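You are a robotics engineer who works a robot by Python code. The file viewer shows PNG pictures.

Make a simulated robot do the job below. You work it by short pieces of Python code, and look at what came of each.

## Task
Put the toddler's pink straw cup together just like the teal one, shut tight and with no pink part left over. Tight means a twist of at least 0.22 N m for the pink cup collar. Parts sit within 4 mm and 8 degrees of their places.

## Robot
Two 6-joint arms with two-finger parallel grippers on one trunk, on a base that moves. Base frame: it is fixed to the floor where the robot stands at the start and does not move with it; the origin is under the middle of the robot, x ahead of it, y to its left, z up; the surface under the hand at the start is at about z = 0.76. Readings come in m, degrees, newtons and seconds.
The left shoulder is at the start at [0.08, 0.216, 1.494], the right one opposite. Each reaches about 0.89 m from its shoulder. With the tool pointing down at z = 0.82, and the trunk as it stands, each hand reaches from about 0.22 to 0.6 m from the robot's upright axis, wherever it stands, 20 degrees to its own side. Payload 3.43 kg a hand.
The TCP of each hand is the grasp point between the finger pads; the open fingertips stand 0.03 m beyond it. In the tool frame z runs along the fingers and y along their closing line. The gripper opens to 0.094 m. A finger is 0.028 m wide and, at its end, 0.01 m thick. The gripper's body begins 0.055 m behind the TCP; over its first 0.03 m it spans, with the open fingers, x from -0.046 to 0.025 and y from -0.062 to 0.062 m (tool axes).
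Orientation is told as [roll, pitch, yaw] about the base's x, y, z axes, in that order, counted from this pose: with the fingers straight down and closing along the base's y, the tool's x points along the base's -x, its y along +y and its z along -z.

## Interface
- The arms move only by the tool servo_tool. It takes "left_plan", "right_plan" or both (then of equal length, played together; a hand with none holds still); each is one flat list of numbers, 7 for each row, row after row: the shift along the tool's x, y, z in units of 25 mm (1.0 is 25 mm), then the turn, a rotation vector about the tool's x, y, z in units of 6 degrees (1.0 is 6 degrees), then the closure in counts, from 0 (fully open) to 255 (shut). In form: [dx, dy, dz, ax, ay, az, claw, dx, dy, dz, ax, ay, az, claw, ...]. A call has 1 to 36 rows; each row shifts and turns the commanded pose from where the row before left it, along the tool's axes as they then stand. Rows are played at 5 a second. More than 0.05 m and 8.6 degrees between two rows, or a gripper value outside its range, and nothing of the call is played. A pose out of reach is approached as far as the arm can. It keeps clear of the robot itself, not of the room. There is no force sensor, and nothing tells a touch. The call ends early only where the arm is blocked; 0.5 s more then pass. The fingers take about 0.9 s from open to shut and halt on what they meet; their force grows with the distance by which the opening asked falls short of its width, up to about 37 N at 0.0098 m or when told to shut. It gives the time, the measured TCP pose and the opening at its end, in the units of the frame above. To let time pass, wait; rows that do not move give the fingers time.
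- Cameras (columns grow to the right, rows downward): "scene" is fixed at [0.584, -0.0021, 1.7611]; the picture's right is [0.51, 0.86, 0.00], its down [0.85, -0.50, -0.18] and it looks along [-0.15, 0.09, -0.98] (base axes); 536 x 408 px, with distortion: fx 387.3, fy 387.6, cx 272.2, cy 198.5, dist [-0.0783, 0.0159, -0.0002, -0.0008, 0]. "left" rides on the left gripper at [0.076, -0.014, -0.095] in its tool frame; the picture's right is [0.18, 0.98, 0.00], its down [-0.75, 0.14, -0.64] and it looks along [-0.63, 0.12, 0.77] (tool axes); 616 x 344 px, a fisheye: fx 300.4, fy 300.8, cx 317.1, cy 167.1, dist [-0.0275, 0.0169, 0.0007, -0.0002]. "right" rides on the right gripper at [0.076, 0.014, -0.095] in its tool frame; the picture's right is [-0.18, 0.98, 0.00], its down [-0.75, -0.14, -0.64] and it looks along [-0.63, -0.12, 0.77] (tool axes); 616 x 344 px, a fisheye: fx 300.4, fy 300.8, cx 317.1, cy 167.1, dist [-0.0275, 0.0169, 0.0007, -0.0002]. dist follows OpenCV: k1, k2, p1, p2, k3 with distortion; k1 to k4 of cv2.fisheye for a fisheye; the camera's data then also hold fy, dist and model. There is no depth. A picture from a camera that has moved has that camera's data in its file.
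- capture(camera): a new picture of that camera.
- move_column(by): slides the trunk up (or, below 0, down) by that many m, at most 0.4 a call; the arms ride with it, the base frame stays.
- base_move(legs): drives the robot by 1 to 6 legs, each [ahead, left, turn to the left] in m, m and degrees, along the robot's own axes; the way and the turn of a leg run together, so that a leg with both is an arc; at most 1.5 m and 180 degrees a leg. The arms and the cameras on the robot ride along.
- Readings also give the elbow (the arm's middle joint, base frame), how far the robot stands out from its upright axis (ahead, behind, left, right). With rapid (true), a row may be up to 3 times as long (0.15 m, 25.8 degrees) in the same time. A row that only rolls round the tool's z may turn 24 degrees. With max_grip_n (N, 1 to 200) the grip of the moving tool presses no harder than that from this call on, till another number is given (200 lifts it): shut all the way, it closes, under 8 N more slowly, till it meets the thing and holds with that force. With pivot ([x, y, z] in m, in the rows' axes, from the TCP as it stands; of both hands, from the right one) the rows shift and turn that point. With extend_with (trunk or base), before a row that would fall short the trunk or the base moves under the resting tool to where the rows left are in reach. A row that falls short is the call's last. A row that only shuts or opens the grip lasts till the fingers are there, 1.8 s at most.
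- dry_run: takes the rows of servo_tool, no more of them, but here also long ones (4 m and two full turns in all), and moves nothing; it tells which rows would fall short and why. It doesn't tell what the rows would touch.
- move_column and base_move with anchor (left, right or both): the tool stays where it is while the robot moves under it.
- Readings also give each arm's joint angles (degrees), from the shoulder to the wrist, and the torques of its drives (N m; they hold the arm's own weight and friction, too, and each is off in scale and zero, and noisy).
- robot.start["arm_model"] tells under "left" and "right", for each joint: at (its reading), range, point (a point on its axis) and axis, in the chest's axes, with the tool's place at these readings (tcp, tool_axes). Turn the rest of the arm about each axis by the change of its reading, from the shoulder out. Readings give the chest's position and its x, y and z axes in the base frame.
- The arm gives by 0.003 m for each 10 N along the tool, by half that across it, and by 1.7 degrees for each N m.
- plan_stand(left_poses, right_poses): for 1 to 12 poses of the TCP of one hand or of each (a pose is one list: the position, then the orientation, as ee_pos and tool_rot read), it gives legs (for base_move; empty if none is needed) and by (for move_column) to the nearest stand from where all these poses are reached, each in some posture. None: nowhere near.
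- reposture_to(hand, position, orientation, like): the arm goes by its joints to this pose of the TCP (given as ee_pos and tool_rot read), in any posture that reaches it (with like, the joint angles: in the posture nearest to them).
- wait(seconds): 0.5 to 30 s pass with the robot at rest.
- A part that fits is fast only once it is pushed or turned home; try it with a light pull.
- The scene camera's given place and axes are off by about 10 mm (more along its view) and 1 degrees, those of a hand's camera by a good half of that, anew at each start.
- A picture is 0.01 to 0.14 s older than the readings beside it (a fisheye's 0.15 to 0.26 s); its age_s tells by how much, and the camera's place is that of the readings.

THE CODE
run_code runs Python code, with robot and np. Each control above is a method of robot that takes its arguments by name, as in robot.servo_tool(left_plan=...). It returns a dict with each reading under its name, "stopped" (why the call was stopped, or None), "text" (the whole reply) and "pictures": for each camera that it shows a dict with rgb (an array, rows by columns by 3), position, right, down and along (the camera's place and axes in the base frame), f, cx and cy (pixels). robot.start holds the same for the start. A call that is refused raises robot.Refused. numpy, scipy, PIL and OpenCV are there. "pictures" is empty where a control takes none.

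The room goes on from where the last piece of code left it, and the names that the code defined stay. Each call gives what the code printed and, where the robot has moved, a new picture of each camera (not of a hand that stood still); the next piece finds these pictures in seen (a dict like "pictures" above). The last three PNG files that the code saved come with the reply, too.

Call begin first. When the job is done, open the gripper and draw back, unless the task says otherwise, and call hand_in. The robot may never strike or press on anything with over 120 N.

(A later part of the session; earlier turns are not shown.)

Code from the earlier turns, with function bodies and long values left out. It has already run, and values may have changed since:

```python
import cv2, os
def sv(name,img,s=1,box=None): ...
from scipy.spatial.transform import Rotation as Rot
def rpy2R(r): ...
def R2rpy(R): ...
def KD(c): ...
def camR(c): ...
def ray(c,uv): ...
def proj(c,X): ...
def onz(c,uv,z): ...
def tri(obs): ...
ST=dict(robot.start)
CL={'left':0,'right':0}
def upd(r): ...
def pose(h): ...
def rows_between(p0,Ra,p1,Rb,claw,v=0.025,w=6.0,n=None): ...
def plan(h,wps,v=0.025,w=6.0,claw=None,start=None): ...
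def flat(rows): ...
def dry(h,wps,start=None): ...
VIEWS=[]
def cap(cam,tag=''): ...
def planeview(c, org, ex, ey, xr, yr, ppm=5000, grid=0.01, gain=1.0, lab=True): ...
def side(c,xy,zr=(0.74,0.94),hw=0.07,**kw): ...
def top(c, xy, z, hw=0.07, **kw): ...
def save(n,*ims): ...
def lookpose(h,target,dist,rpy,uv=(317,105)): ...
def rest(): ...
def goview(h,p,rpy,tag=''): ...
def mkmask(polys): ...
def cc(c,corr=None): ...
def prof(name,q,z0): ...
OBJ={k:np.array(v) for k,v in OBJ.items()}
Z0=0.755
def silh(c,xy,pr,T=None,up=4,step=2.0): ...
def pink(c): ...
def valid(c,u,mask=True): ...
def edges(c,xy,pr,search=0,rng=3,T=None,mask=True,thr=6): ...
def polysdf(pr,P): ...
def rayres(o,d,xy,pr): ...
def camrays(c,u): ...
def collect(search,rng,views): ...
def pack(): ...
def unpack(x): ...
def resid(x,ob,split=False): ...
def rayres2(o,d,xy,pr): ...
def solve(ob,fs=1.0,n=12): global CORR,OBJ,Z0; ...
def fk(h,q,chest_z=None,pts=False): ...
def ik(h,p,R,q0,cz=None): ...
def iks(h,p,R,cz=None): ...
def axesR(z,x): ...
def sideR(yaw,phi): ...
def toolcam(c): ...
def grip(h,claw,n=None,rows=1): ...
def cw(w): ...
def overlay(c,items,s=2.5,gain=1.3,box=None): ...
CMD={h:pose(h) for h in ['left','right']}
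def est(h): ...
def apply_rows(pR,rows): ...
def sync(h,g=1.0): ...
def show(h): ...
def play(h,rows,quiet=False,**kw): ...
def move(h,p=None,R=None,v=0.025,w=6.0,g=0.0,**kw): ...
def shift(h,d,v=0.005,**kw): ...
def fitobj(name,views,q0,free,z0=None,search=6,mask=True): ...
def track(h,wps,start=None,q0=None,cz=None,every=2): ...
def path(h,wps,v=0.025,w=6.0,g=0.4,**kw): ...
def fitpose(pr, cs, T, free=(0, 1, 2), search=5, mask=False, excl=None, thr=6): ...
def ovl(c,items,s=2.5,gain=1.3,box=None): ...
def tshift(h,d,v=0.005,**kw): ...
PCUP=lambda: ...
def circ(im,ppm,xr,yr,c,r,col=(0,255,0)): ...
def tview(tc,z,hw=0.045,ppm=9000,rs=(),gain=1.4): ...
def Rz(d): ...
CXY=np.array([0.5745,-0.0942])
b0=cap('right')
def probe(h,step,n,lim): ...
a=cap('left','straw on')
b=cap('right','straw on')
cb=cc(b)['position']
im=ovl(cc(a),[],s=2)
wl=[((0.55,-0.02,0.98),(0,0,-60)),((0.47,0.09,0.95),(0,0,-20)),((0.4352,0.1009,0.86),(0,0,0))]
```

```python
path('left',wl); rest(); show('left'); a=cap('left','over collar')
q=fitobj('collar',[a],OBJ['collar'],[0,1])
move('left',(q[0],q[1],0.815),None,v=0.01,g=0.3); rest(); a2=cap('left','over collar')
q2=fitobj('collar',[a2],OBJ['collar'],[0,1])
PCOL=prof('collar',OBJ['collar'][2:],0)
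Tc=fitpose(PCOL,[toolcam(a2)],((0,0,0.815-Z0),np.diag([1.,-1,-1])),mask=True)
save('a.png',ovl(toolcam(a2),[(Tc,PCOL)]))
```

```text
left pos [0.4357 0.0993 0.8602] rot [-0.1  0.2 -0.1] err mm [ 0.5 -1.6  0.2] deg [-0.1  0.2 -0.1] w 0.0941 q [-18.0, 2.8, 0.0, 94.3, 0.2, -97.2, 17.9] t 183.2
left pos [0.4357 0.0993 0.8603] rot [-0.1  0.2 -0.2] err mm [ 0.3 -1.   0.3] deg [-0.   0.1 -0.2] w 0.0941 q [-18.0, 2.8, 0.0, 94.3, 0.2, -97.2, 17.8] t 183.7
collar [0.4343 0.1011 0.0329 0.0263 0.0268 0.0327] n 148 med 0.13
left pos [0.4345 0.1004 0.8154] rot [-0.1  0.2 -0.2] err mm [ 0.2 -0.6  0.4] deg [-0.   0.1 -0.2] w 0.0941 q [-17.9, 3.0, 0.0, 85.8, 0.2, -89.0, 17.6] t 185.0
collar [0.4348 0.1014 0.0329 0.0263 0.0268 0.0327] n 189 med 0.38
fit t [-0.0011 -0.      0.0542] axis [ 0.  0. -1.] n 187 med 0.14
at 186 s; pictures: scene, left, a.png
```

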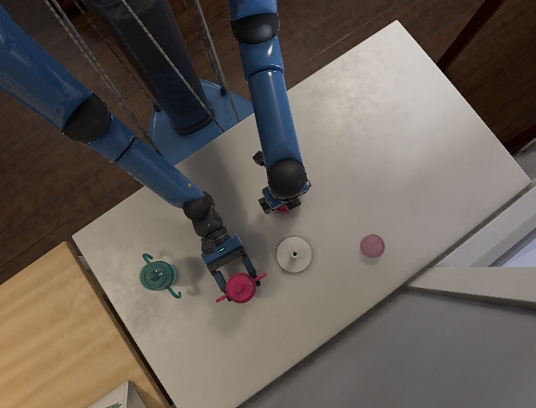

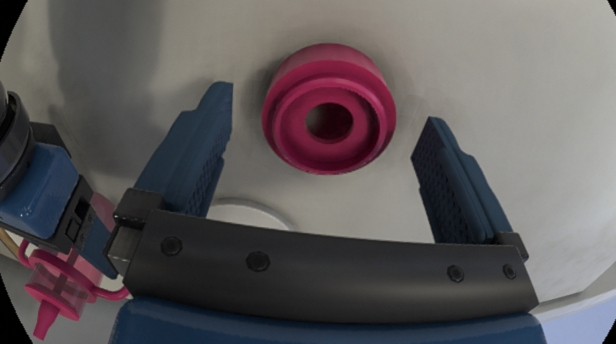

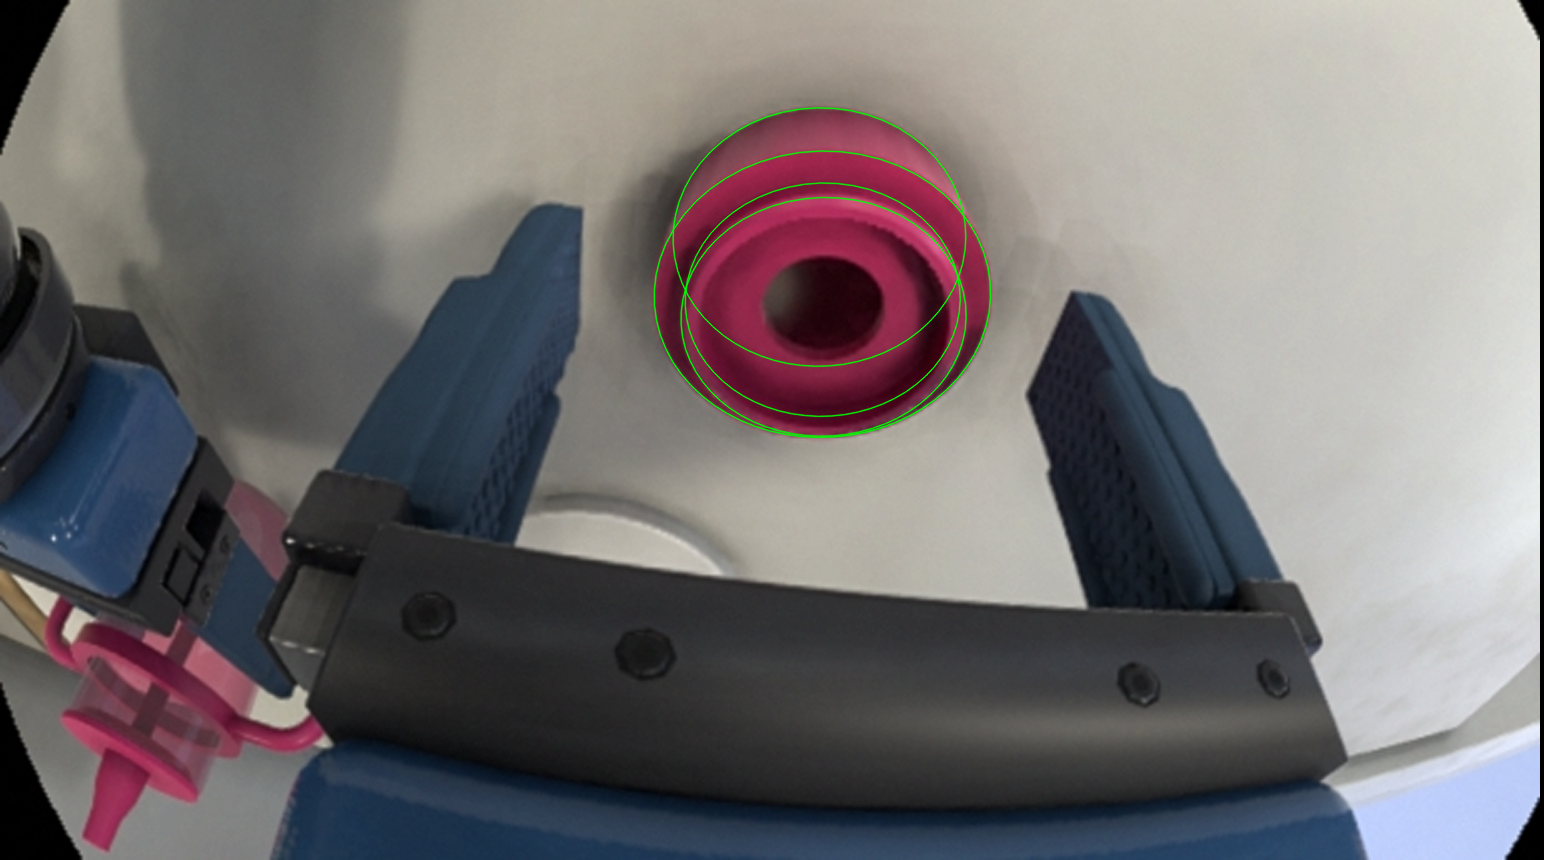

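```python
tshift('left',(-0.0011,0,0.019),v=0.005); rest(); show('left')
grip('left',255,25,rows=2); rest(); show('left')
shift('left',(0,0,0.04),v=0.01); rest(); a=cap('left','collar held')
FL=np.diag([1.,-1,-1])
Tc=fitpose(PCOL,[toolcam(a)],((0,0,0.035),FL)); Tc2=fitpose(PCOL,[toolcam(a)],Tc,free=range(5))
save('a.png',ovl(toolcam(a),[(Tc,PCOL)]))
wl=[((0.45,0.09,0.93),(0,0,10)),((0.52,0.0,0.98),(0,0,50)),((0.5745,-0.095,0.965),(0,0,90))]
track('left',wl,every=4); dry('left',wl,start=CMD['left'])
```

```text
left pos [0.4364 0.1012 0.7955] rot [-0.1  0.2 -0.2] err mm [ 1.   0.3 -0.6] deg [-0.   0.1 -0.1] w 0.0941 q [-17.7, 3.8, 0.0, 81.3, 0.2, -85.3, 17.5] t 186.6
left pos [0.4366 0.1011 0.796 ] rot [-0.1  0.2 -0.2] err mm [ 1.2  0.2 -0.1] deg [-0.   0.1 -0.1] w 0.0941 q [-17.7, 3.8, 0.0, 81.4, 0.2, -85.3, 17.5] t 187.1
left pos [0.4364 0.1015 0.7955] rot [ 0.2  0.1 -0.3] err mm [ 1.   0.7 -0.6] deg [ 0.3  0.  -0.1] w 0.0656 q [-17.8, 3.8, 0.0, 81.3, -0.1, -85.3, 17.6] t 188.9
left pos [0.4365 0.101  0.7955] rot [ 0.2  0.1 -0.3] err mm [ 1.1  0.1 -0.6] deg [ 0.3 -0.  -0.2] w 0.0656 q [-17.9, 3.8, 0.0, 81.3, -0.1, -85.2, 17.6] t 189.4
left pos [0.4358 0.1018 0.8363] rot [ 0.2 -0.  -0.2] err mm [0.4 1.  0.2] deg [ 0.3 -0.2 -0.1] w 0.0656 q [-17.8, 2.8, 0.0, 89.9, -0.2, -92.7, 17.6] t 190.9
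fit t [0.0011 0.0001 0.0341] axis [ 0.  0. -1.] n 181 med 0.21
fit t [ 0.001  -0.      0.0341] axis [ 0.0032  0.014  -0.9999] n 185 med 0.17
0 [0.439 0.098 0.86 ] [-18   3   0  94   0 -97  20] 0.0
4 [0.46  0.077 0.937] [ -20    9    0  101    0 -109   36] 0.0
8 [0.5   0.026 0.966] [ -24   19    0   92    0 -111   63] 0.0
12 [ 0.536 -0.027  0.976] [ -28   28    0   80    0 -108   89] 0.0
16 [ 0.567 -0.081  0.967] [-31  37   0  62   0 -99 116] 0.0
17 [ 0.574 -0.095  0.965] [-32  40   0  56   0 -96 122] 0.0
every row is in reach
at 191 s; pictures: scene, left, a.png
```

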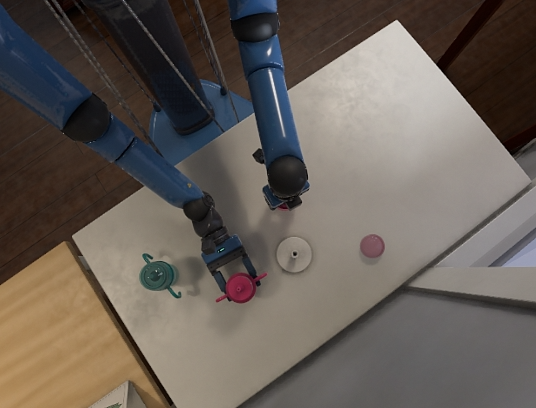

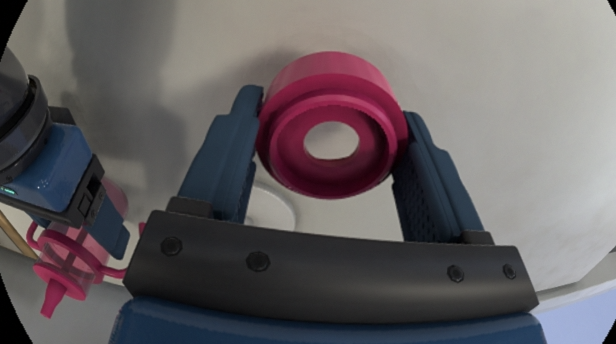

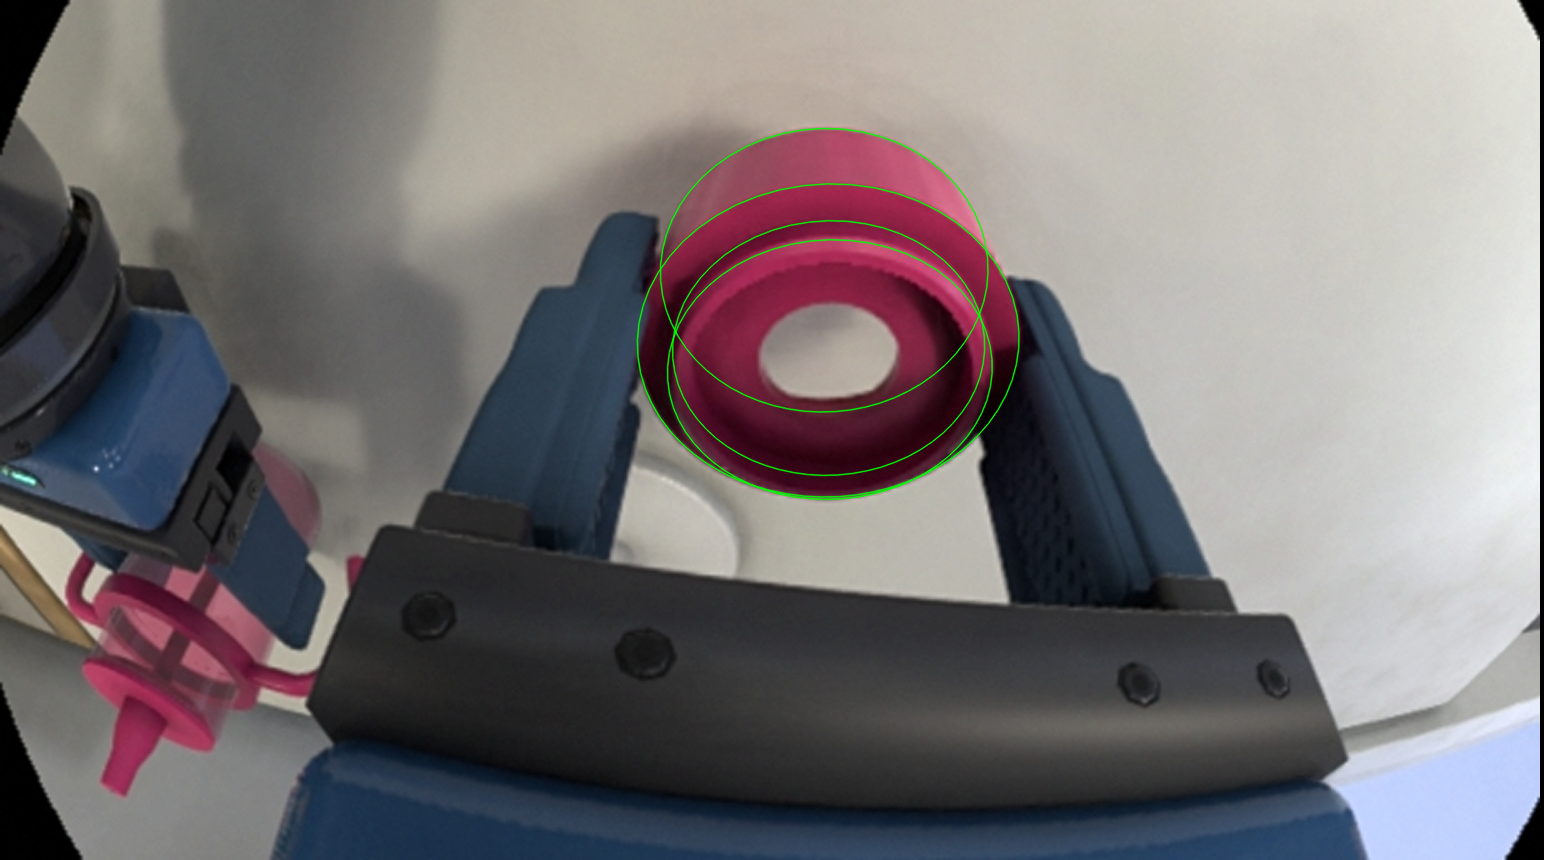

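```python
OFF=np.array([0.001,0,0.0343])
def colpose(xy,zb,yaw):
    R=rpy2R((0,0,yaw)); return np.r_[xy,zb]-R@OFF,R
AX=np.array([0.5748,-0.0952])
wl[-1]=colpose(AX,0.93,90)
path('left',wl,g=0.4); rest(); a0=cap('left')
move('left',*colpose(AX,0.876,90),v=0.008); rest(); show('left'); a=cap('left'); b=cap('right')
zt=est('left')[0][2]
save('a.png',side(cc(b),CXY,zr=(0.80,0.90),hw=0.05,gain=1.4,ppm=7000),tview(toolcam(a),zt-0.8457,rs=[0.0345],ppm=7000))
save('b.png',tview(toolcam(a0),0.9643-0.868,rs=[0.0262],ppm=7000),a['rgb'])
```

```text
left pos [ 0.5759 -0.0924  0.9641] rot [-0.2  0.  89.9] err mm [ 1.1  1.8 -0.2] deg [-0.  -0.2 -0.1] w 0.0656 q [-31.9, 40.3, 0.0, 56.0, -0.1, -96.1, 121.8] t 195.5
left pos [ 0.5745 -0.0942  0.9104] rot [-0.2 -0.  89.8] err mm [-0.3 -0.   0.1] deg [ 0.  -0.2 -0.2] w 0.0656 q [-32.1, 41.9, 0.0, 43.4, -0.1, -85.2, 121.9] t 197.8
left pos [ 0.5745 -0.0941  0.9104] rot [-0.2 -0.  89.8] err mm [-0.3  0.1  0.1] deg [ 0.  -0.2 -0.2] w 0.0656 q [-32.1, 41.9, 0.0, 43.4, -0.1, -85.2, 121.9] t 198.3
at 198 s; pictures: scene, left, a.png, b.png
```

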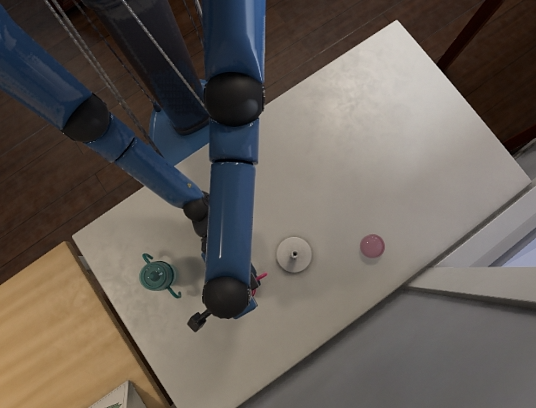

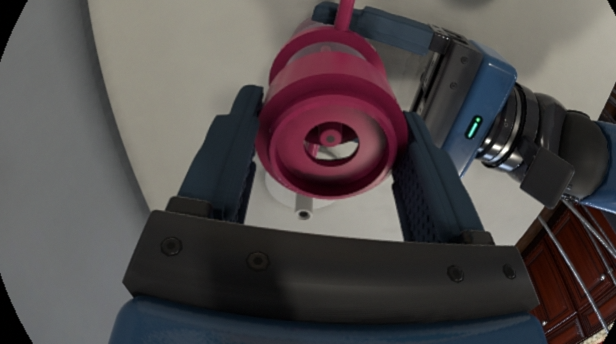

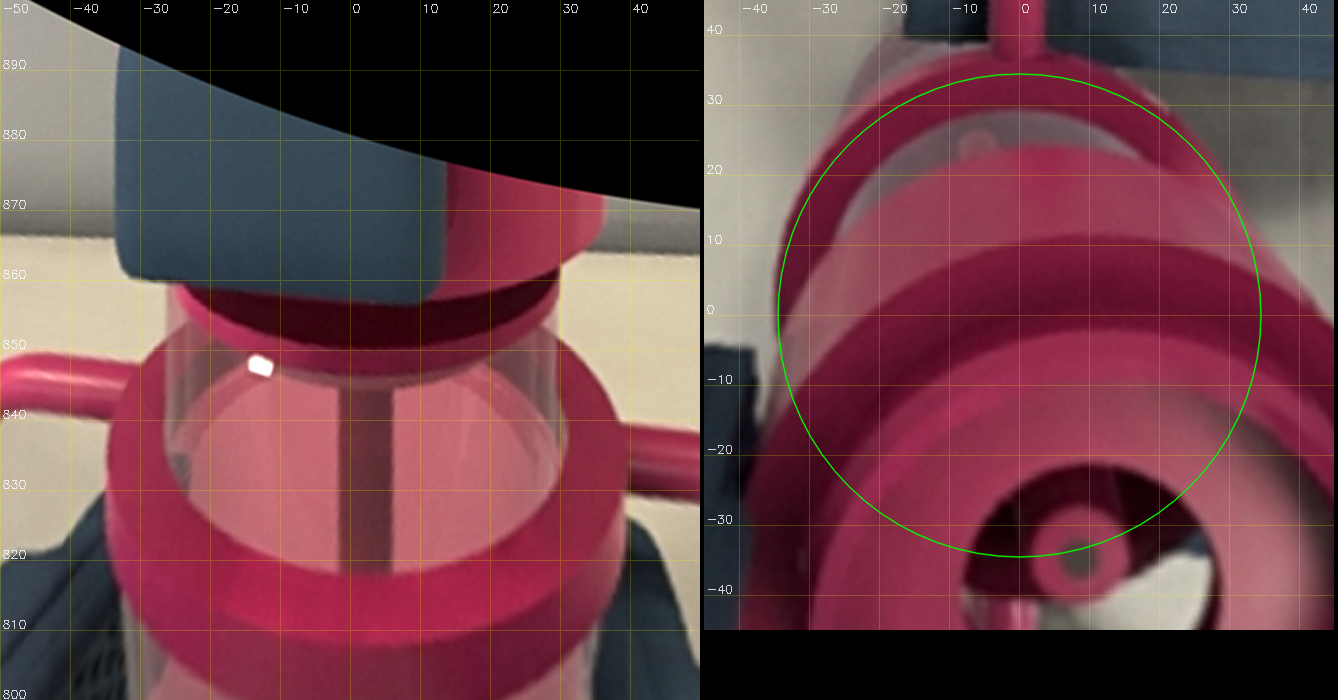

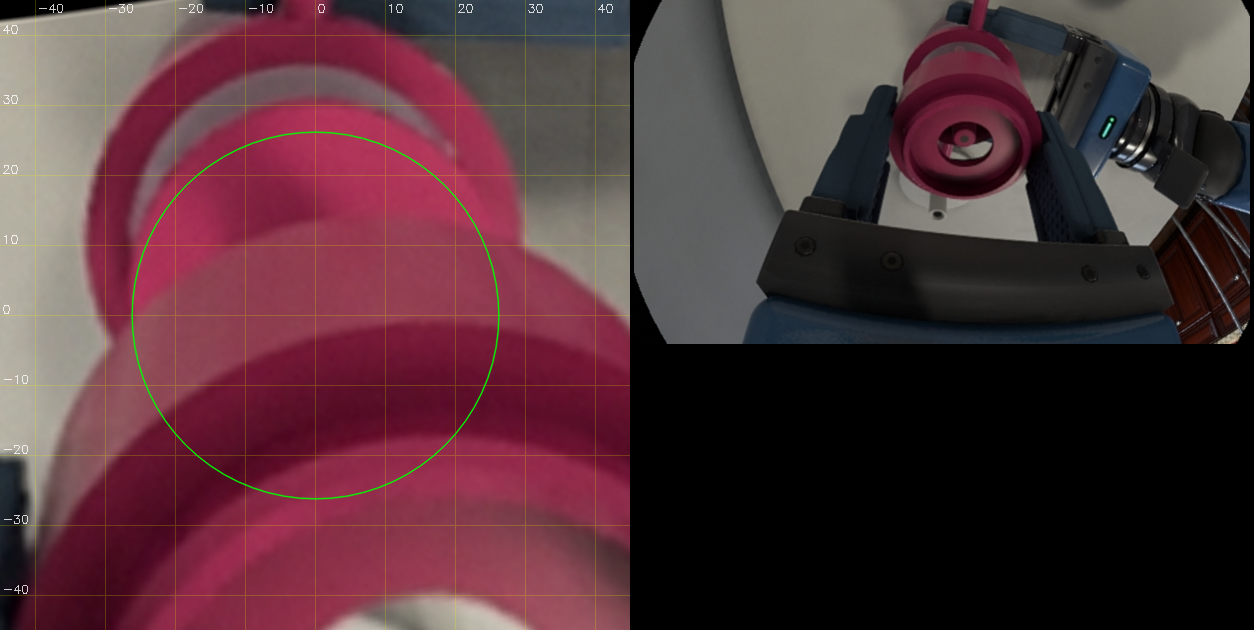

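```python
AX=np.array([0.5752,-0.0957])
move('left',*colpose(AX,0.871,90),v=0.002); rest()
probe('left',0.002,14,0.002)
a=cap('left'); b=cap('right')
print('collar bottom',est('left')[0][2]-0.0343)
save('a.png',side(cc(b),CXY,zr=(0.80,0.90),hw=0.05,gain=1.4,ppm=7000),a['rgb'])
```

```text
left pos [ 0.5753 -0.0947  0.9058] rot [-0.2 -0.  89.8] err mm [ 0.1 -0.   0.5] deg [ 0.  -0.2 -0.2] w 0.0656 q [-32.1, 42.3, 0.0, 41.8, -0.1, -84.0, 121.9] t 199.1
cmd z 0.9033 z 0.9044 err [0.2 0.4 1.1] [0.03, 13.83, 0.56, 8.45, -0.1, 0.04, -0.04] 0.0656
cmd z 0.9013 z 0.9020 err [0.4 0.6 0.7] [-0.1, 13.79, 0.58, 8.49, -0.1, 0.03, -0.09] 0.0656
cmd z 0.8993 z 0.8992 err [-0.2 -0.2 -0.1] [-0.13, 13.65, 0.66, 8.42, -0.1, 0.0, -0.05] 0.0656
cmd z 0.8973 z 0.8969 err [ 0.2  0.3 -0.4] [-0.14, 14.02, 0.53, 8.74, -0.11, -0.01, -0.06] 0.0656
cmd z 0.8953 z 0.8957 err [ 0.  -0.1  0.4] [-0.2, 13.93, 0.59, 8.35, -0.11, 0.02, -0.04] 0.0656
cmd z 0.8933 z 0.8934 err [0.5 0.2 0.1] [0.08, 13.98, 0.55, 8.53, -0.1, 0.0, -0.06] 0.0656
cmd z 0.8913 z 0.8927 err [-0.6  0.8  1.4] [-0.26, 14.13, 0.59, 8.02, -0.09, 0.05, -0.05] 0.0656
cmd z 0.8893 z 0.8899 err [0.2 0.3 0.6] [-0.09, 14.25, 0.52, 8.2, -0.11, 0.02, -0.05] 0.0656
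cmd z 0.8873 z 0.8880 err [0.5 0.2 0.7] [0.24, 14.68, 0.54, 8.43, -0.17, -0.13, -0.09] 0.0656
cmd z 0.8853 z 0.8874 err [-0.5 -0.   2.1] [-0.48, 12.4, 0.53, 6.75, -0.04, -0.31, -0.08] 0.0656
collar bottom 0.8530934631480254
at 211 s; pictures: scene, left, a.png
```

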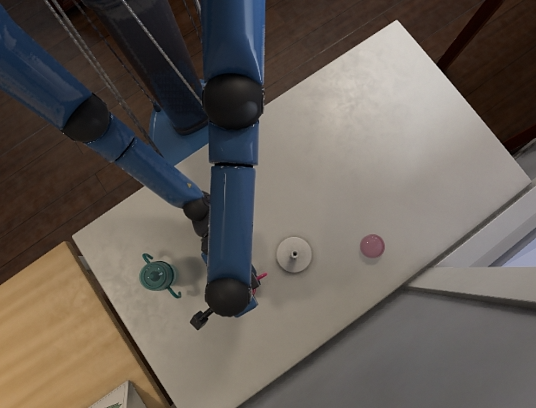

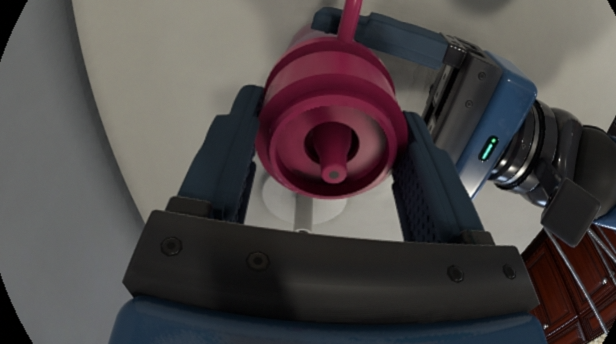

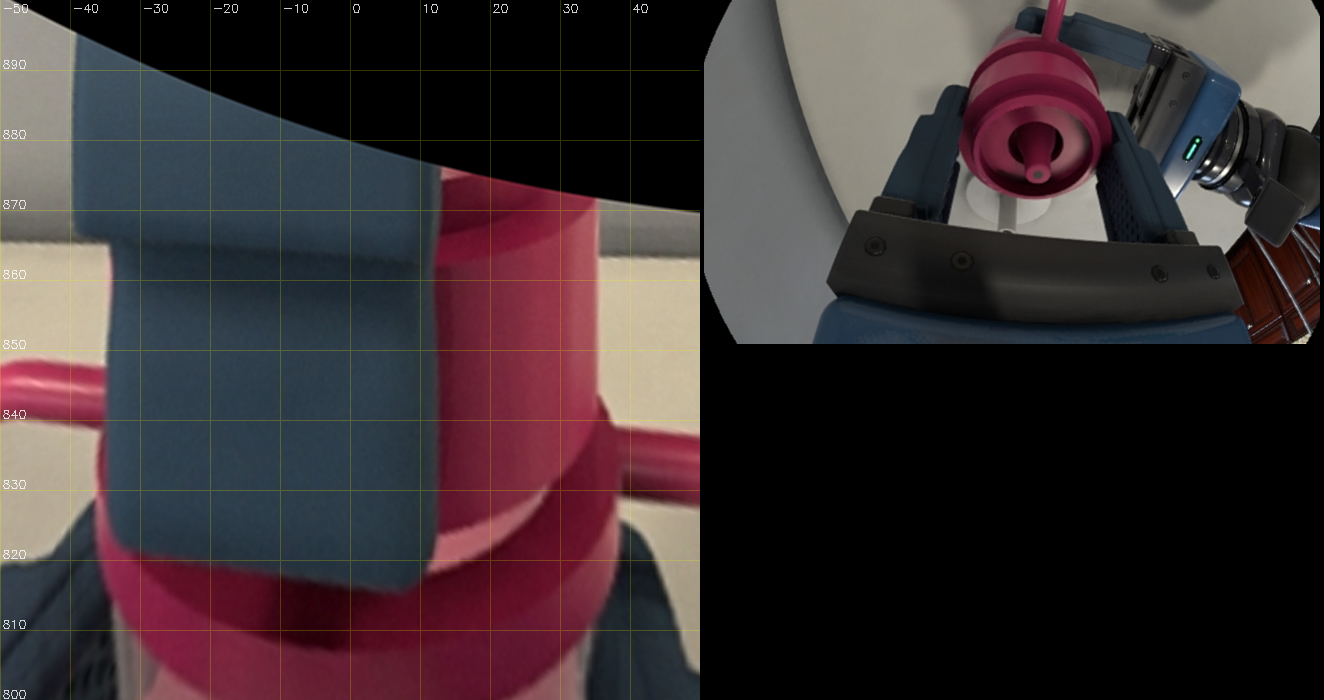

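```python
YAW=90.; ZB=CMD['left'][0][2]-0.0343
grip('left',255,11,rows=1)
TL=[]
def turn(dy,dz=0.0,w=5.0):
    global YAW,ZB
    n=max(1,int(np.ceil(abs(dy)/w)))
    wps=[colpose(AX,ZB+dz*(i+1)/n,YAW+dy*(i+1)/n) for i in range(n)]
    rows=plan('left',wps,0.02,8.0,start=CMD['left'])
    play('left',rows,quiet=True); YAW+=dy; ZB+=dz
    p,R=est('left'); pc,Rc=CMD['left']; ey=np.degrees(Rot.from_matrix(R@Rc.T).as_rotvec())
    tq=ST['left_joint torques']; TL.append((YAW,ZB,p[2]-OFF[2],tq[6],ey[2]))
    print('yaw %.0f cmd zb %.4f zb %.4f'%(YAW,ZB,p[2]-OFF[2]),'err',np.round((p-pc)*1000,1),np.round(ey,1),'tq',tq[1],tq[3],'J7',tq[6],'w',ST['left_width'],'R',ST['right_joint torques'][0],ST['right_joint torques'][4:6])
    return p[2]-OFF[2],tq[6]
for i in range(6):
    zb,t7=turn(-20,-0.0002)
    if abs(t7+0.06)>0.25: break
a=cap('left'); b=cap('right')
save('a.png',side(cc(b),CXY,zr=(0.80,0.90),hw=0.05,gain=1.4,ppm=7000),a['rgb'])
```

```text
left pos [ 0.5753 -0.0951  0.8878] rot [-0.1 -0.1 90.1] err mm [ 0.1 -0.4  2.5] deg [ 0.1 -0.1  0.1] w 0.0657 q [-32.1, 44.2, 0.0, 34.9, -0.1, -79.0, 122.2] t 211.5
yaw 70 cmd zb 0.8508 zb 0.8531 err [ 0.4 -0.   2.3] [-0.  -0.1  0.1] tq 12.82 6.22 J7 -0.14 w 0.0658 R 0.42 [-0.78, -1.19]
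yaw 50 cmd zb 0.8506 zb 0.8530 err [0.1 0.1 2.4] [ 0.2 -0.1  0.1] tq 12.28 6.67 J7 -0.17 w 0.0658 R -0.09 [-0.65, -0.89]
yaw 30 cmd zb 0.8504 zb 0.8526 err [-0.1  0.2  2.2] [ 0.  -0.1  0.3] tq 13.19 6.86 J7 -0.14 w 0.0658 R 0.67 [-0.43, -0.85]
yaw 10 cmd zb 0.8502 zb 0.8524 err [0.6 0.  2.2] [ 0.1 -0.1  0.2] tq 13.08 7.13 J7 -0.14 w 0.0658 R 0.11 [-0.35, -0.94]
yaw -10 cmd zb 0.8500 zb 0.8522 err [0.2 0.3 2.2] [-0.1 -0.2  0.1] tq 12.23 6.64 J7 -0.14 w 0.0658 R 0.75 [-0.59, -1.19]
yaw -30 cmd zb 0.8498 zb 0.8518 err [-0.2 -0.1  2. ] [ 0.  -0.3  0.1] tq 13.21 7.81 J7 -0.16 w 0.0658 R 0.38 [-0.49, -0.99]
at 218 s; pictures: scene, left, a.png
```

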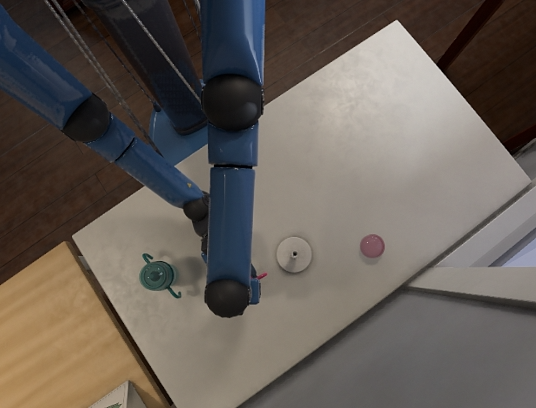

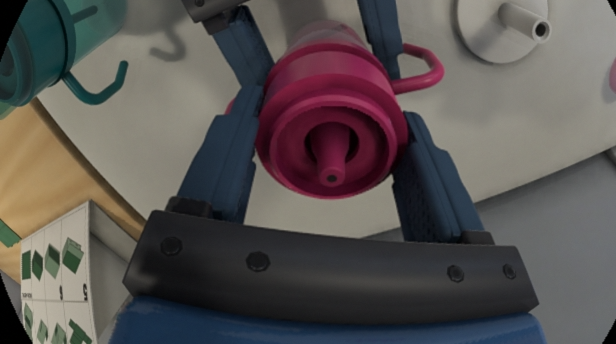

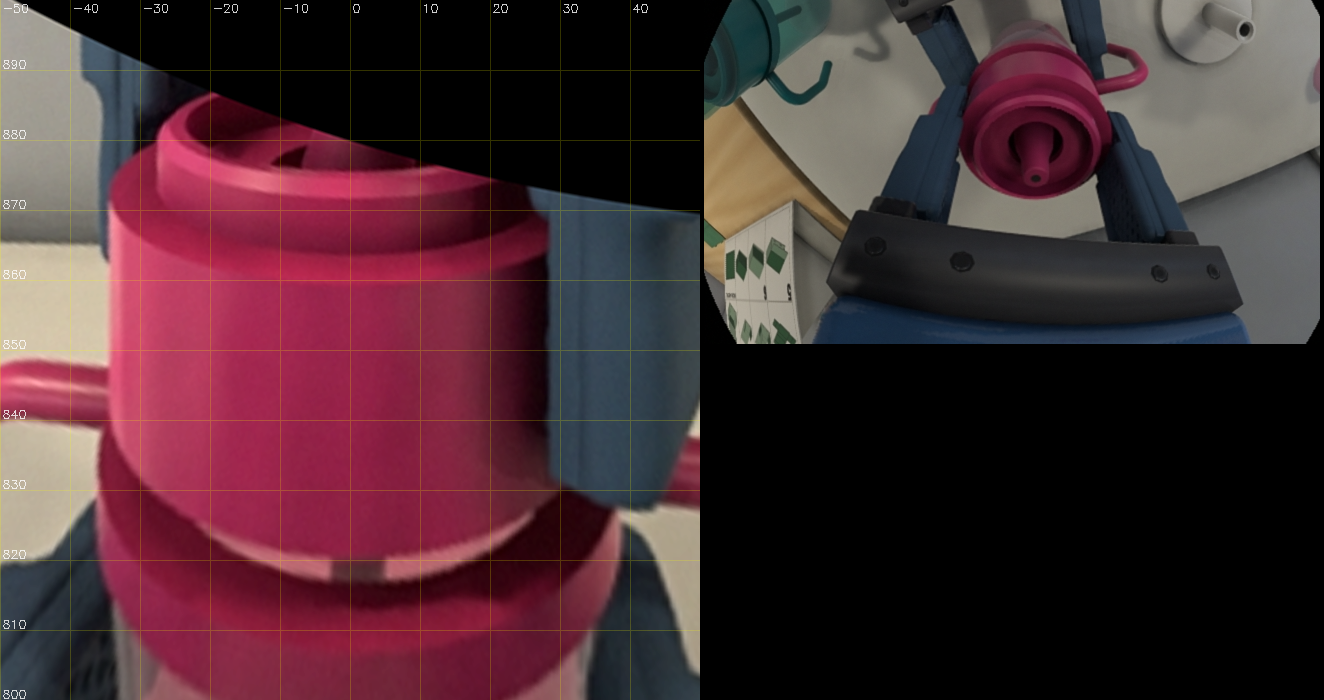

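```python
for i in range(8):
    zb,t7=turn(-20,-0.00022)
    if abs(t7+0.06)>0.25: break
a=cap('left'); b=cap('right')
save('a.png',side(cc(b),CXY,zr=(0.80,0.90),hw=0.05,gain=1.4,ppm=7000),a['rgb'])
print(ST['left_joint angles'])
```

```text
yaw -50 cmd zb 0.8496 zb 0.8513 err [-0.4 -0.1  1.8] [-0.1 -0.1  0.1] tq 12.17 6.64 J7 -0.17 w 0.0658 R 0.77 [-0.47, -0.98]
yaw -70 cmd zb 0.8494 zb 0.8514 err [ 0.5 -0.4  2.1] [-0.1 -0.   0.2] tq 12.79 6.75 J7 -0.16 w 0.0658 R 0.65 [-0.37, -1.1]
yaw -90 cmd zb 0.8491 zb 0.8515 err [0.3 0.4 2.3] [-0.1 -0.   0.2] tq 12.4 6.38 J7 -0.13 w 0.0658 R 1.02 [-0.71, -1.43]
yaw -110 cmd zb 0.8489 zb 0.8516 err [0.6 0.2 2.7] [0.  0.1 0.3] tq 12.98 6.77 J7 -0.15 w 0.0658 R 0.56 [-0.55, -1.25]
yaw -130 cmd zb 0.8487 zb 0.8513 err [-0.5 -0.3  2.6] [0.1 0.  0.1] tq 12.92 6.42 J7 -0.12 w 0.0658 R 0.25 [-0.67, -1.1]
yaw -150 cmd zb 0.8485 zb 0.8512 err [-0.5 -0.3  2.7] [0.1 0.  0.3] tq 11.89 6.26 J7 -0.11 w 0.0658 R 0.05 [-0.68, -1.28]
yaw -170 cmd zb 0.8483 zb 0.8505 err [-1.1  0.6  2.3] [0.2 0.1 0. ] tq 12.33 5.89 J7 -0.15 w 0.0658 R -0.11 [-0.85, -1.26]
yaw -190 cmd zb 0.8480 zb 0.8504 err [-0.9  0.6  2.4] [ 0.2 -0.1  0.3] tq 12.91 6.74 J7 -0.15 w 0.0658 R -0.17 [-0.64, -0.86]
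[-32.3, 44.6, 0.0, 33.4, -0.2, -78.0, -157.4]
at 227 s; pictures: scene, left, a.png
```

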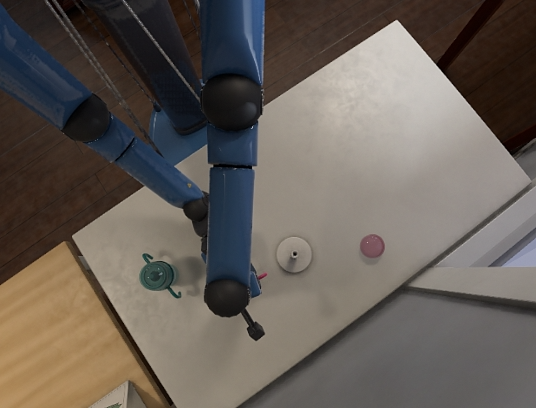

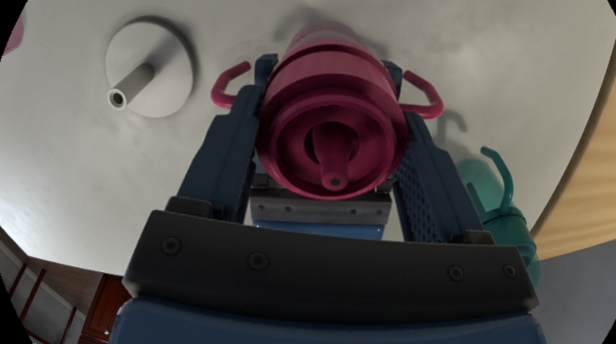

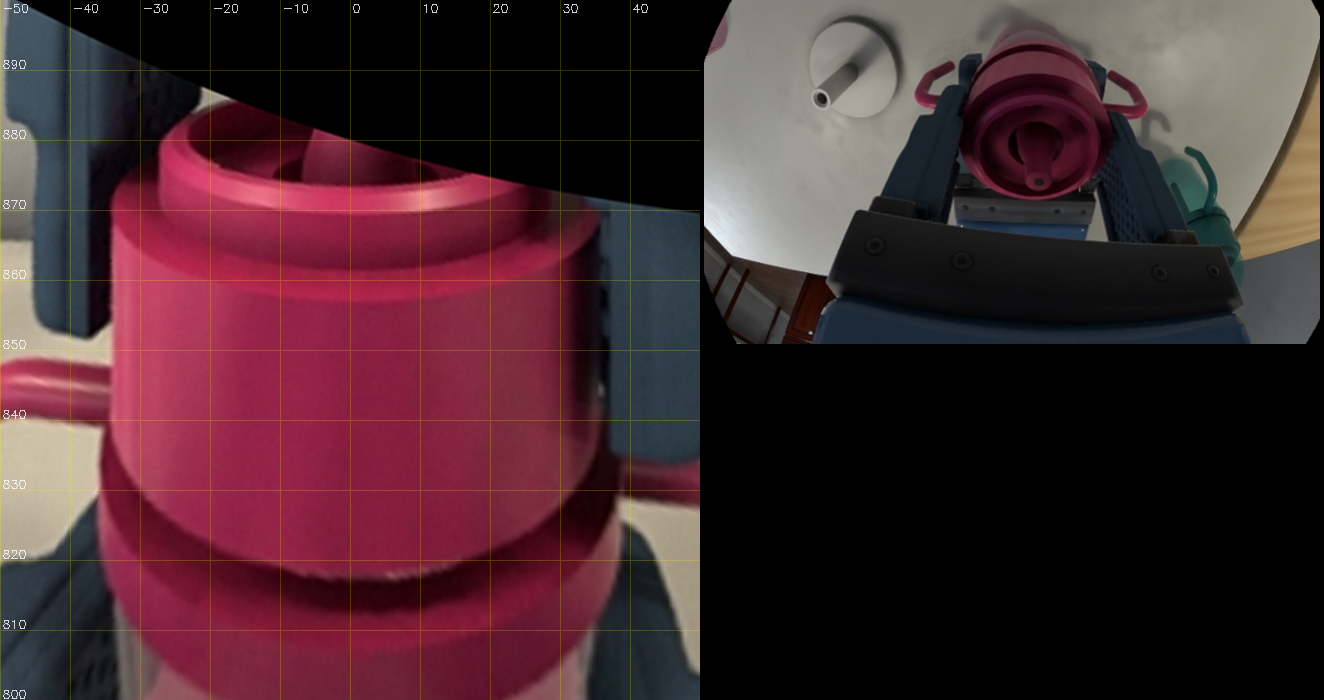

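```python
def regrip(zb,yaw1=125,force=11):
    global YAW,ZB,OFF
    move('left',*colpose(AX,zb-0.0005,YAW),v=0.002,quiet=True)
    grip('left',cw(0.078),rows=2)
    OFF=np.array([0,0,0.0343]); move('left',*colpose(AX,zb+0.0005,YAW),v=0.002,quiet=True)
    n=int(np.ceil((yaw1-YAW)/15)); d=(yaw1-YAW)/n
    play('left',[[0,0,0,0,0,-d/6,CL['left']]]*n); YAW=yaw1; ZB=zb+0.0005
    rest(); print('free J7',ST['left_joint torques'][6])
    grip('left',255,force,rows=2)
AX=np.array([0.5750,-0.0956])
regrip(0.8504)
a=cap('left'); b=cap('right')
Tc=fitpose(PCOL,[toolcam(a)],((0,0,0.035),FL))
save('a.png',side(cc(b),CXY,zr=(0.80,0.90),hw=0.05,gain=1.4,ppm=7000),a['rgb'])
```

```text
left pos [ 0.5726 -0.0957  0.8846] rot [ -0.1   0.1 170.3] err mm [-1.4 -0.3  0.4] deg [ 0.1 -0.1  0.3] w 0.0788 q [-32.3, 44.2, 0.0, 34.2, -0.1, -78.3, -157.3] t 228.4
left pos [ 0.574  -0.0953  0.8855] rot [ -0.1   0.1 125.4] err mm [-1.   0.3  0.3] deg [-0.  -0.1  0.4] w 0.0788 q [-32.2, 44.4, 0.0, 34.0, -0.1, -78.3, 157.6] t 233.6
free J7 -0.11
left pos [ 0.5739 -0.0949  0.8857] rot [ -0.2  -0.  125.1] err mm [-1.1  0.7  0.5] deg [ 0.1 -0.1  0.1] w 0.0656 q [-32.2, 44.4, 0.0, 34.0, -0.2, -78.4, 157.4] t 235.7
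fit t [0.0011 0.     0.0343] axis [ 0.  0. -1.] n 132 med 0.2
at 236 s; pictures: scene, left, a.png
```

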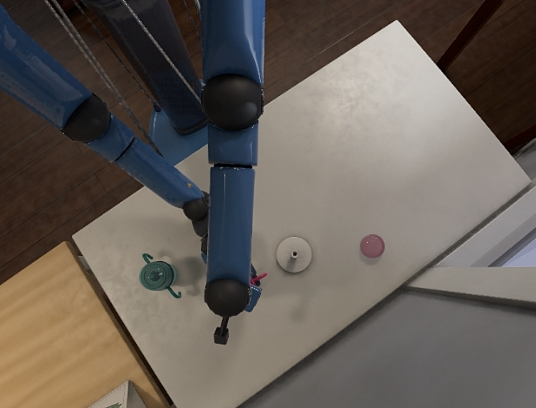

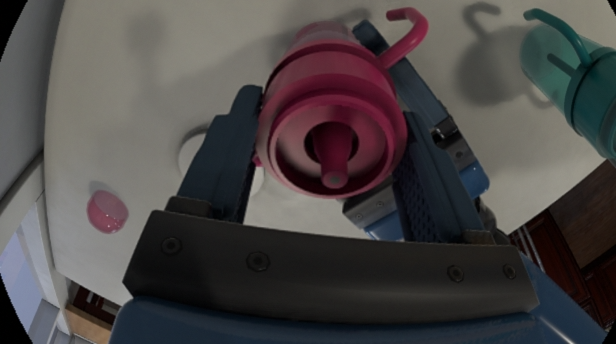

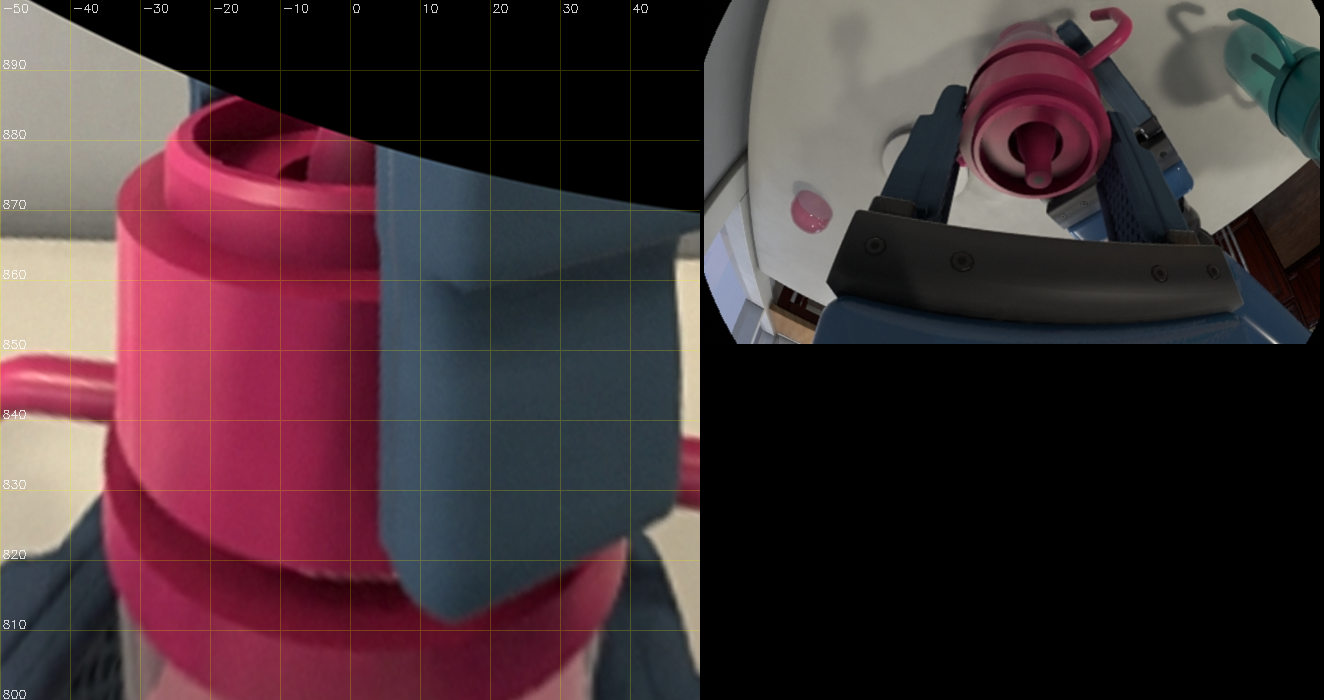

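```python
OFF=np.array([0.0007,0,0.0343]); AX=(CMD['left'][0]+CMD['left'][1]@OFF)[:2]; print(AX)
turn(-5,-0.001)
for i in range(21):
    zb,t7=turn(-15,-0.00015)
    if abs(t7+0.07)>0.17: break
a=cap('left'); b=cap('right')
save('a.png',side(cc(b),CXY,zr=(0.80,0.90),hw=0.05,gain=1.4,ppm=7000),a['rgb'])
print(ST['left_joint angles'])
```

```text
[ 0.5754 -0.0962]
yaw 120 cmd zb 0.8499 zb 0.8516 err [-1.   0.1  1.7] [ 0.4 -0.2  0.4] tq 13.61 7.21 J7 -0.11 w 0.0656 R -0.43 [-0.9, -0.74]
yaw 105 cmd zb 0.8498 zb 0.8512 err [-1.   0.3  1.4] [0.2 0.  0.3] tq 13.8 7.23 J7 -0.17 w 0.0656 R -0.3 [-0.7, -0.72]
yaw 90 cmd zb 0.8496 zb 0.8508 err [0.2 0.4 1.2] [ 0.1 -0.  -0.1] tq 14.42 7.7 J7 -0.14 w 0.0656 R 0.2 [-0.64, -0.81]
yaw 75 cmd zb 0.8495 zb 0.8505 err [-0.2  0.1  1. ] [ 0.2 -0.1 -0.1] tq 14.51 7.64 J7 -0.13 w 0.0656 R -0.01 [-0.54, -0.74]
yaw 60 cmd zb 0.8493 zb 0.8501 err [-0.   0.8  0.8] [ 0.3 -0.1 -0. ] tq 14.51 7.57 J7 -0.13 w 0.0656 R -0.17 [-0.51, -0.81]
yaw 45 cmd zb 0.8492 zb 0.8506 err [0.  0.9 1.5] [ 0.1 -0.  -0.1] tq 14.5 7.76 J7 -0.13 w 0.0656 R 0.39 [-0.44, -0.86]
yaw 30 cmd zb 0.8490 zb 0.8509 err [0.3 1.1 1.9] [ 0.2 -0.1  0.3] tq 15.34 8.93 J7 -0.02 w 0.0656 R 0.57 [-0.53, -0.79]
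yaw 15 cmd zb 0.8489 zb 0.8502 err [-0.1  0.5  1.4] [ 0.3 -0.1 -0.1] tq 16.43 9.26 J7 -0.14 w 0.0656 R -0.2 [-0.51, -0.61]
yaw 0 cmd zb 0.8487 zb 0.8500 err [-0.1  1.   1.3] [0.2 0.1 0.1] tq 16.0 9.17 J7 -0.14 w 0.0656 R 0.44 [-0.32, -0.73]
yaw -15 cmd zb 0.8486 zb 0.8505 err [-0.4  0.5  1.9] [0.2 0.  0.2] tq 16.29 9.36 J7 -0.04 w 0.0656 R 0.13 [-0.62, -0.53]
yaw -30 cmd zb 0.8484 zb 0.8499 err [-0.7  0.6  1.5] [ 0.3 -0.2  0.2] tq 16.18 9.33 J7 -0.11 w 0.0656 R -0.17 [-0.72, -0.48]
yaw -45 cmd zb 0.8483 zb 0.8499 err [-0.8  0.6  1.6] [ 0.3 -0.2 -0. ] tq 16.26 9.26 J7 -0.16 w 0.0656 R -0.15 [-0.56, -0.37]
yaw -60 cmd zb 0.8481 zb 0.8504 err [-0.7 -0.1  2.3] [ 0.3 -0.2  0. ] tq 16.43 9.52 J7 -0.17 w 0.0656 R -0.36 [-0.7, -0.37]
yaw -75 cmd zb 0.8480 zb 0.8512 err [0.1 0.3 3.2] [ 0.2 -0.3  0.1] tq 16.0 10.32 J7 -0.14 w 0.0656 R -0.07 [-0.35, -0.17]
yaw -90 cmd zb 0.8478 zb 0.8509 err [-0.1  0.5  3.1] [ 0.2 -0.2  0.1] tq 17.16 10.54 J7 -0.17 w 0.0656 R 0.1 [-0.37, -0.01]
yaw -105 cmd zb 0.8477 zb 0.8501 err [-0.7  0.2  2.5] [ 0.3 -0.2  0. ] tq 16.81 10.01 J7 -0.16 w 0.0656 R -0.37 [-0.49, -0.19]
yaw -120 cmd zb 0.8475 zb 0.8501 err [-1.4 -0.8  2.6] [ 0.3 -0.3  0.2] tq 16.13 10.63 J7 -0.2 w 0.0656 R -0.65 [-0.55, -0.05]
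yaw -135 cmd zb 0.8474 zb 0.8497 err [-0.4  1.   2.3] [ 0.1 -0.2  0.1] tq 16.11 10.31 J7 -0.09 w 0.0656 R -0.18 [-0.49, -0.21]
yaw -150 cmd zb 0.8472 zb 0.8496 err [-0.7  0.4  2.4] [ 0.1 -0.2  0.3] tq 16.07 10.76 J7 -0.13 w 0.0656 R -0.51 [-0.59, 0.01]
yaw -165 cmd zb 0.8471 zb 0.8497 err [-0.8  0.6  2.7] [ 0.1 -0.3  0.1] tq 16.43 10.54 J7 -0.15 w 0.0656 R -0.24 [-0.5, -0.06]
yaw -180 cmd zb 0.8469 zb 0.8497 err [-1.   1.2  2.8] [ 0.1 -0.2 -0. ] tq 16.34 10.89 J7 -0.18 w 0.0656 R 0.31 [-0.21, 0.05]
yaw -195 cmd zb 0.8468 zb 0.8490 err [-1.6  0.9  2.3] [ 0.3 -0.2  0.1] tq 16.12 10.41 J7 -0.19 w 0.0656 R -0.45 [-0.43, 0.09]
[-32.4, 44.3, 0.0, 33.8, -0.4, -78.1, -162.4]
at 257 s; pictures: scene, left, a.png
```

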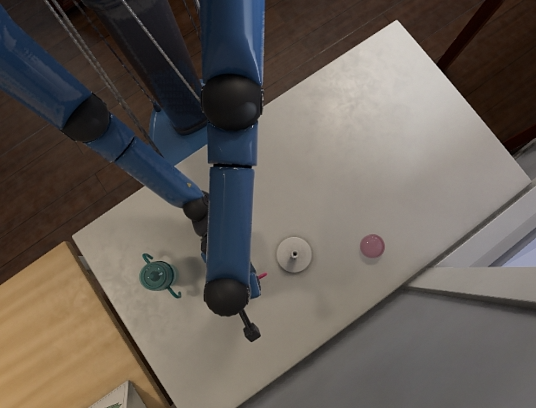

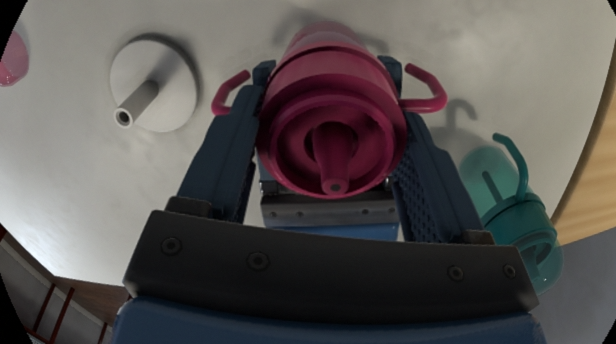

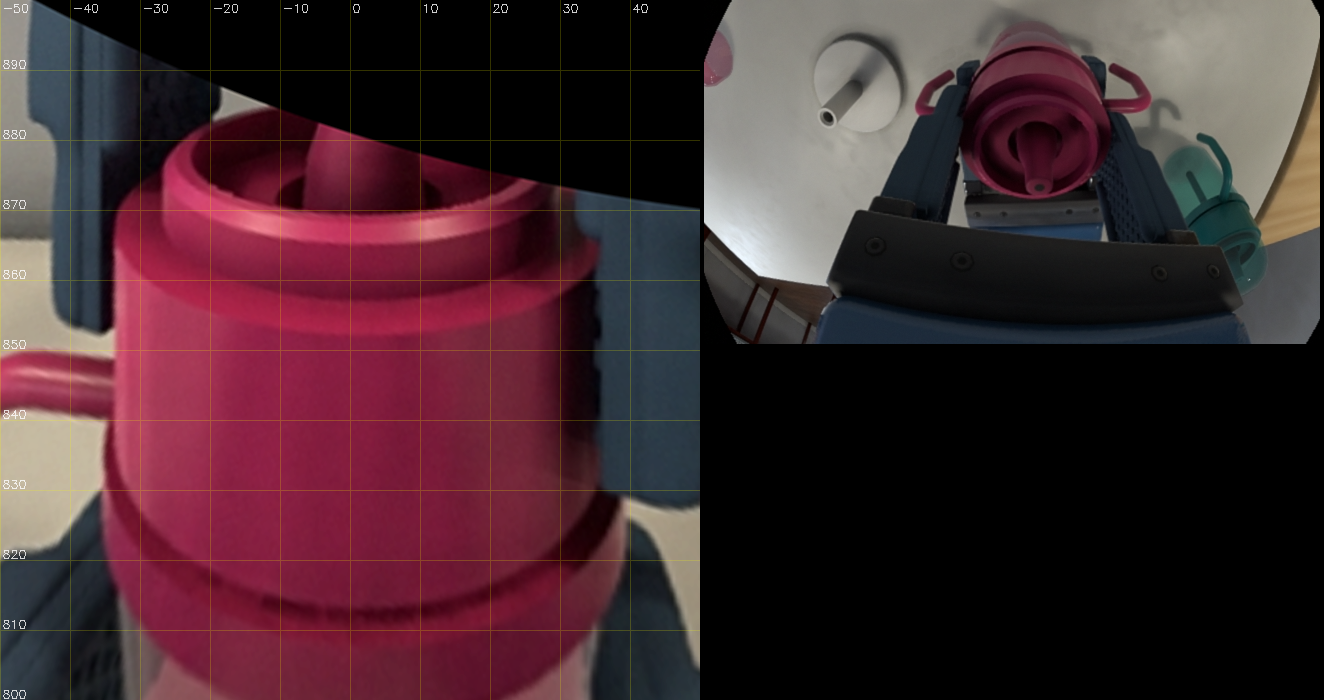

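```python
rest(); show('right'); show('left'); print(ST['chest position'],ST['trunk travel left (down, up)'],ST['right_joint torques'],ST['left_joint torques'])
for v in VIEWS[-14:]:
    if v['cam']=='right': print(v['id'],v['position'],v['tp'])
```

```text
right pos [ 0.5597 -0.0949  0.8131] rot [ -1.   79.2 177.8] err mm [-0.1 -1.   2.3] deg [ 0.2 -0.2 -0.2] w 0.0638 q [-24.1, 4.8, 0.0, 49.9, -130.6, -33.6, -38.9] t 257.3
left pos [ 0.5733 -0.0953  0.8836] rot [ -0.3   0.2 165.1] err mm [-1.4  0.7  2.5] deg [ 0.3 -0.2  0.1] w 0.0656 q [-32.4, 44.3, 0.0, 33.9, -0.4, -78.1, -162.4] t 257.3
[0.0003, 0.0001, 1.4238] [-0.755, 0.085] [-0.32, 8.12, 0.51, 4.07, -0.48, 0.09, -0.03] [-2.28, 16.32, 0.7, 10.44, 0.34, 0.03, -0.13]
81 [ 0.4816 -0.1083  0.9047] [ 0.5599 -0.0964  0.8112]
83 [ 0.4807 -0.1073  0.9042] [ 0.5597 -0.0965  0.8112]
85 [ 0.4804 -0.1074  0.9041] [ 0.5595 -0.0966  0.8112]
87 [ 0.4809 -0.1074  0.9043] [ 0.5598 -0.0967  0.8111]
89 [ 0.4808 -0.1087  0.9046] [ 0.5606 -0.0952  0.8115]
91 [ 0.4804 -0.1082  0.9046] [ 0.5592 -0.0949  0.8121]
at 257 s; pictures: scene
```

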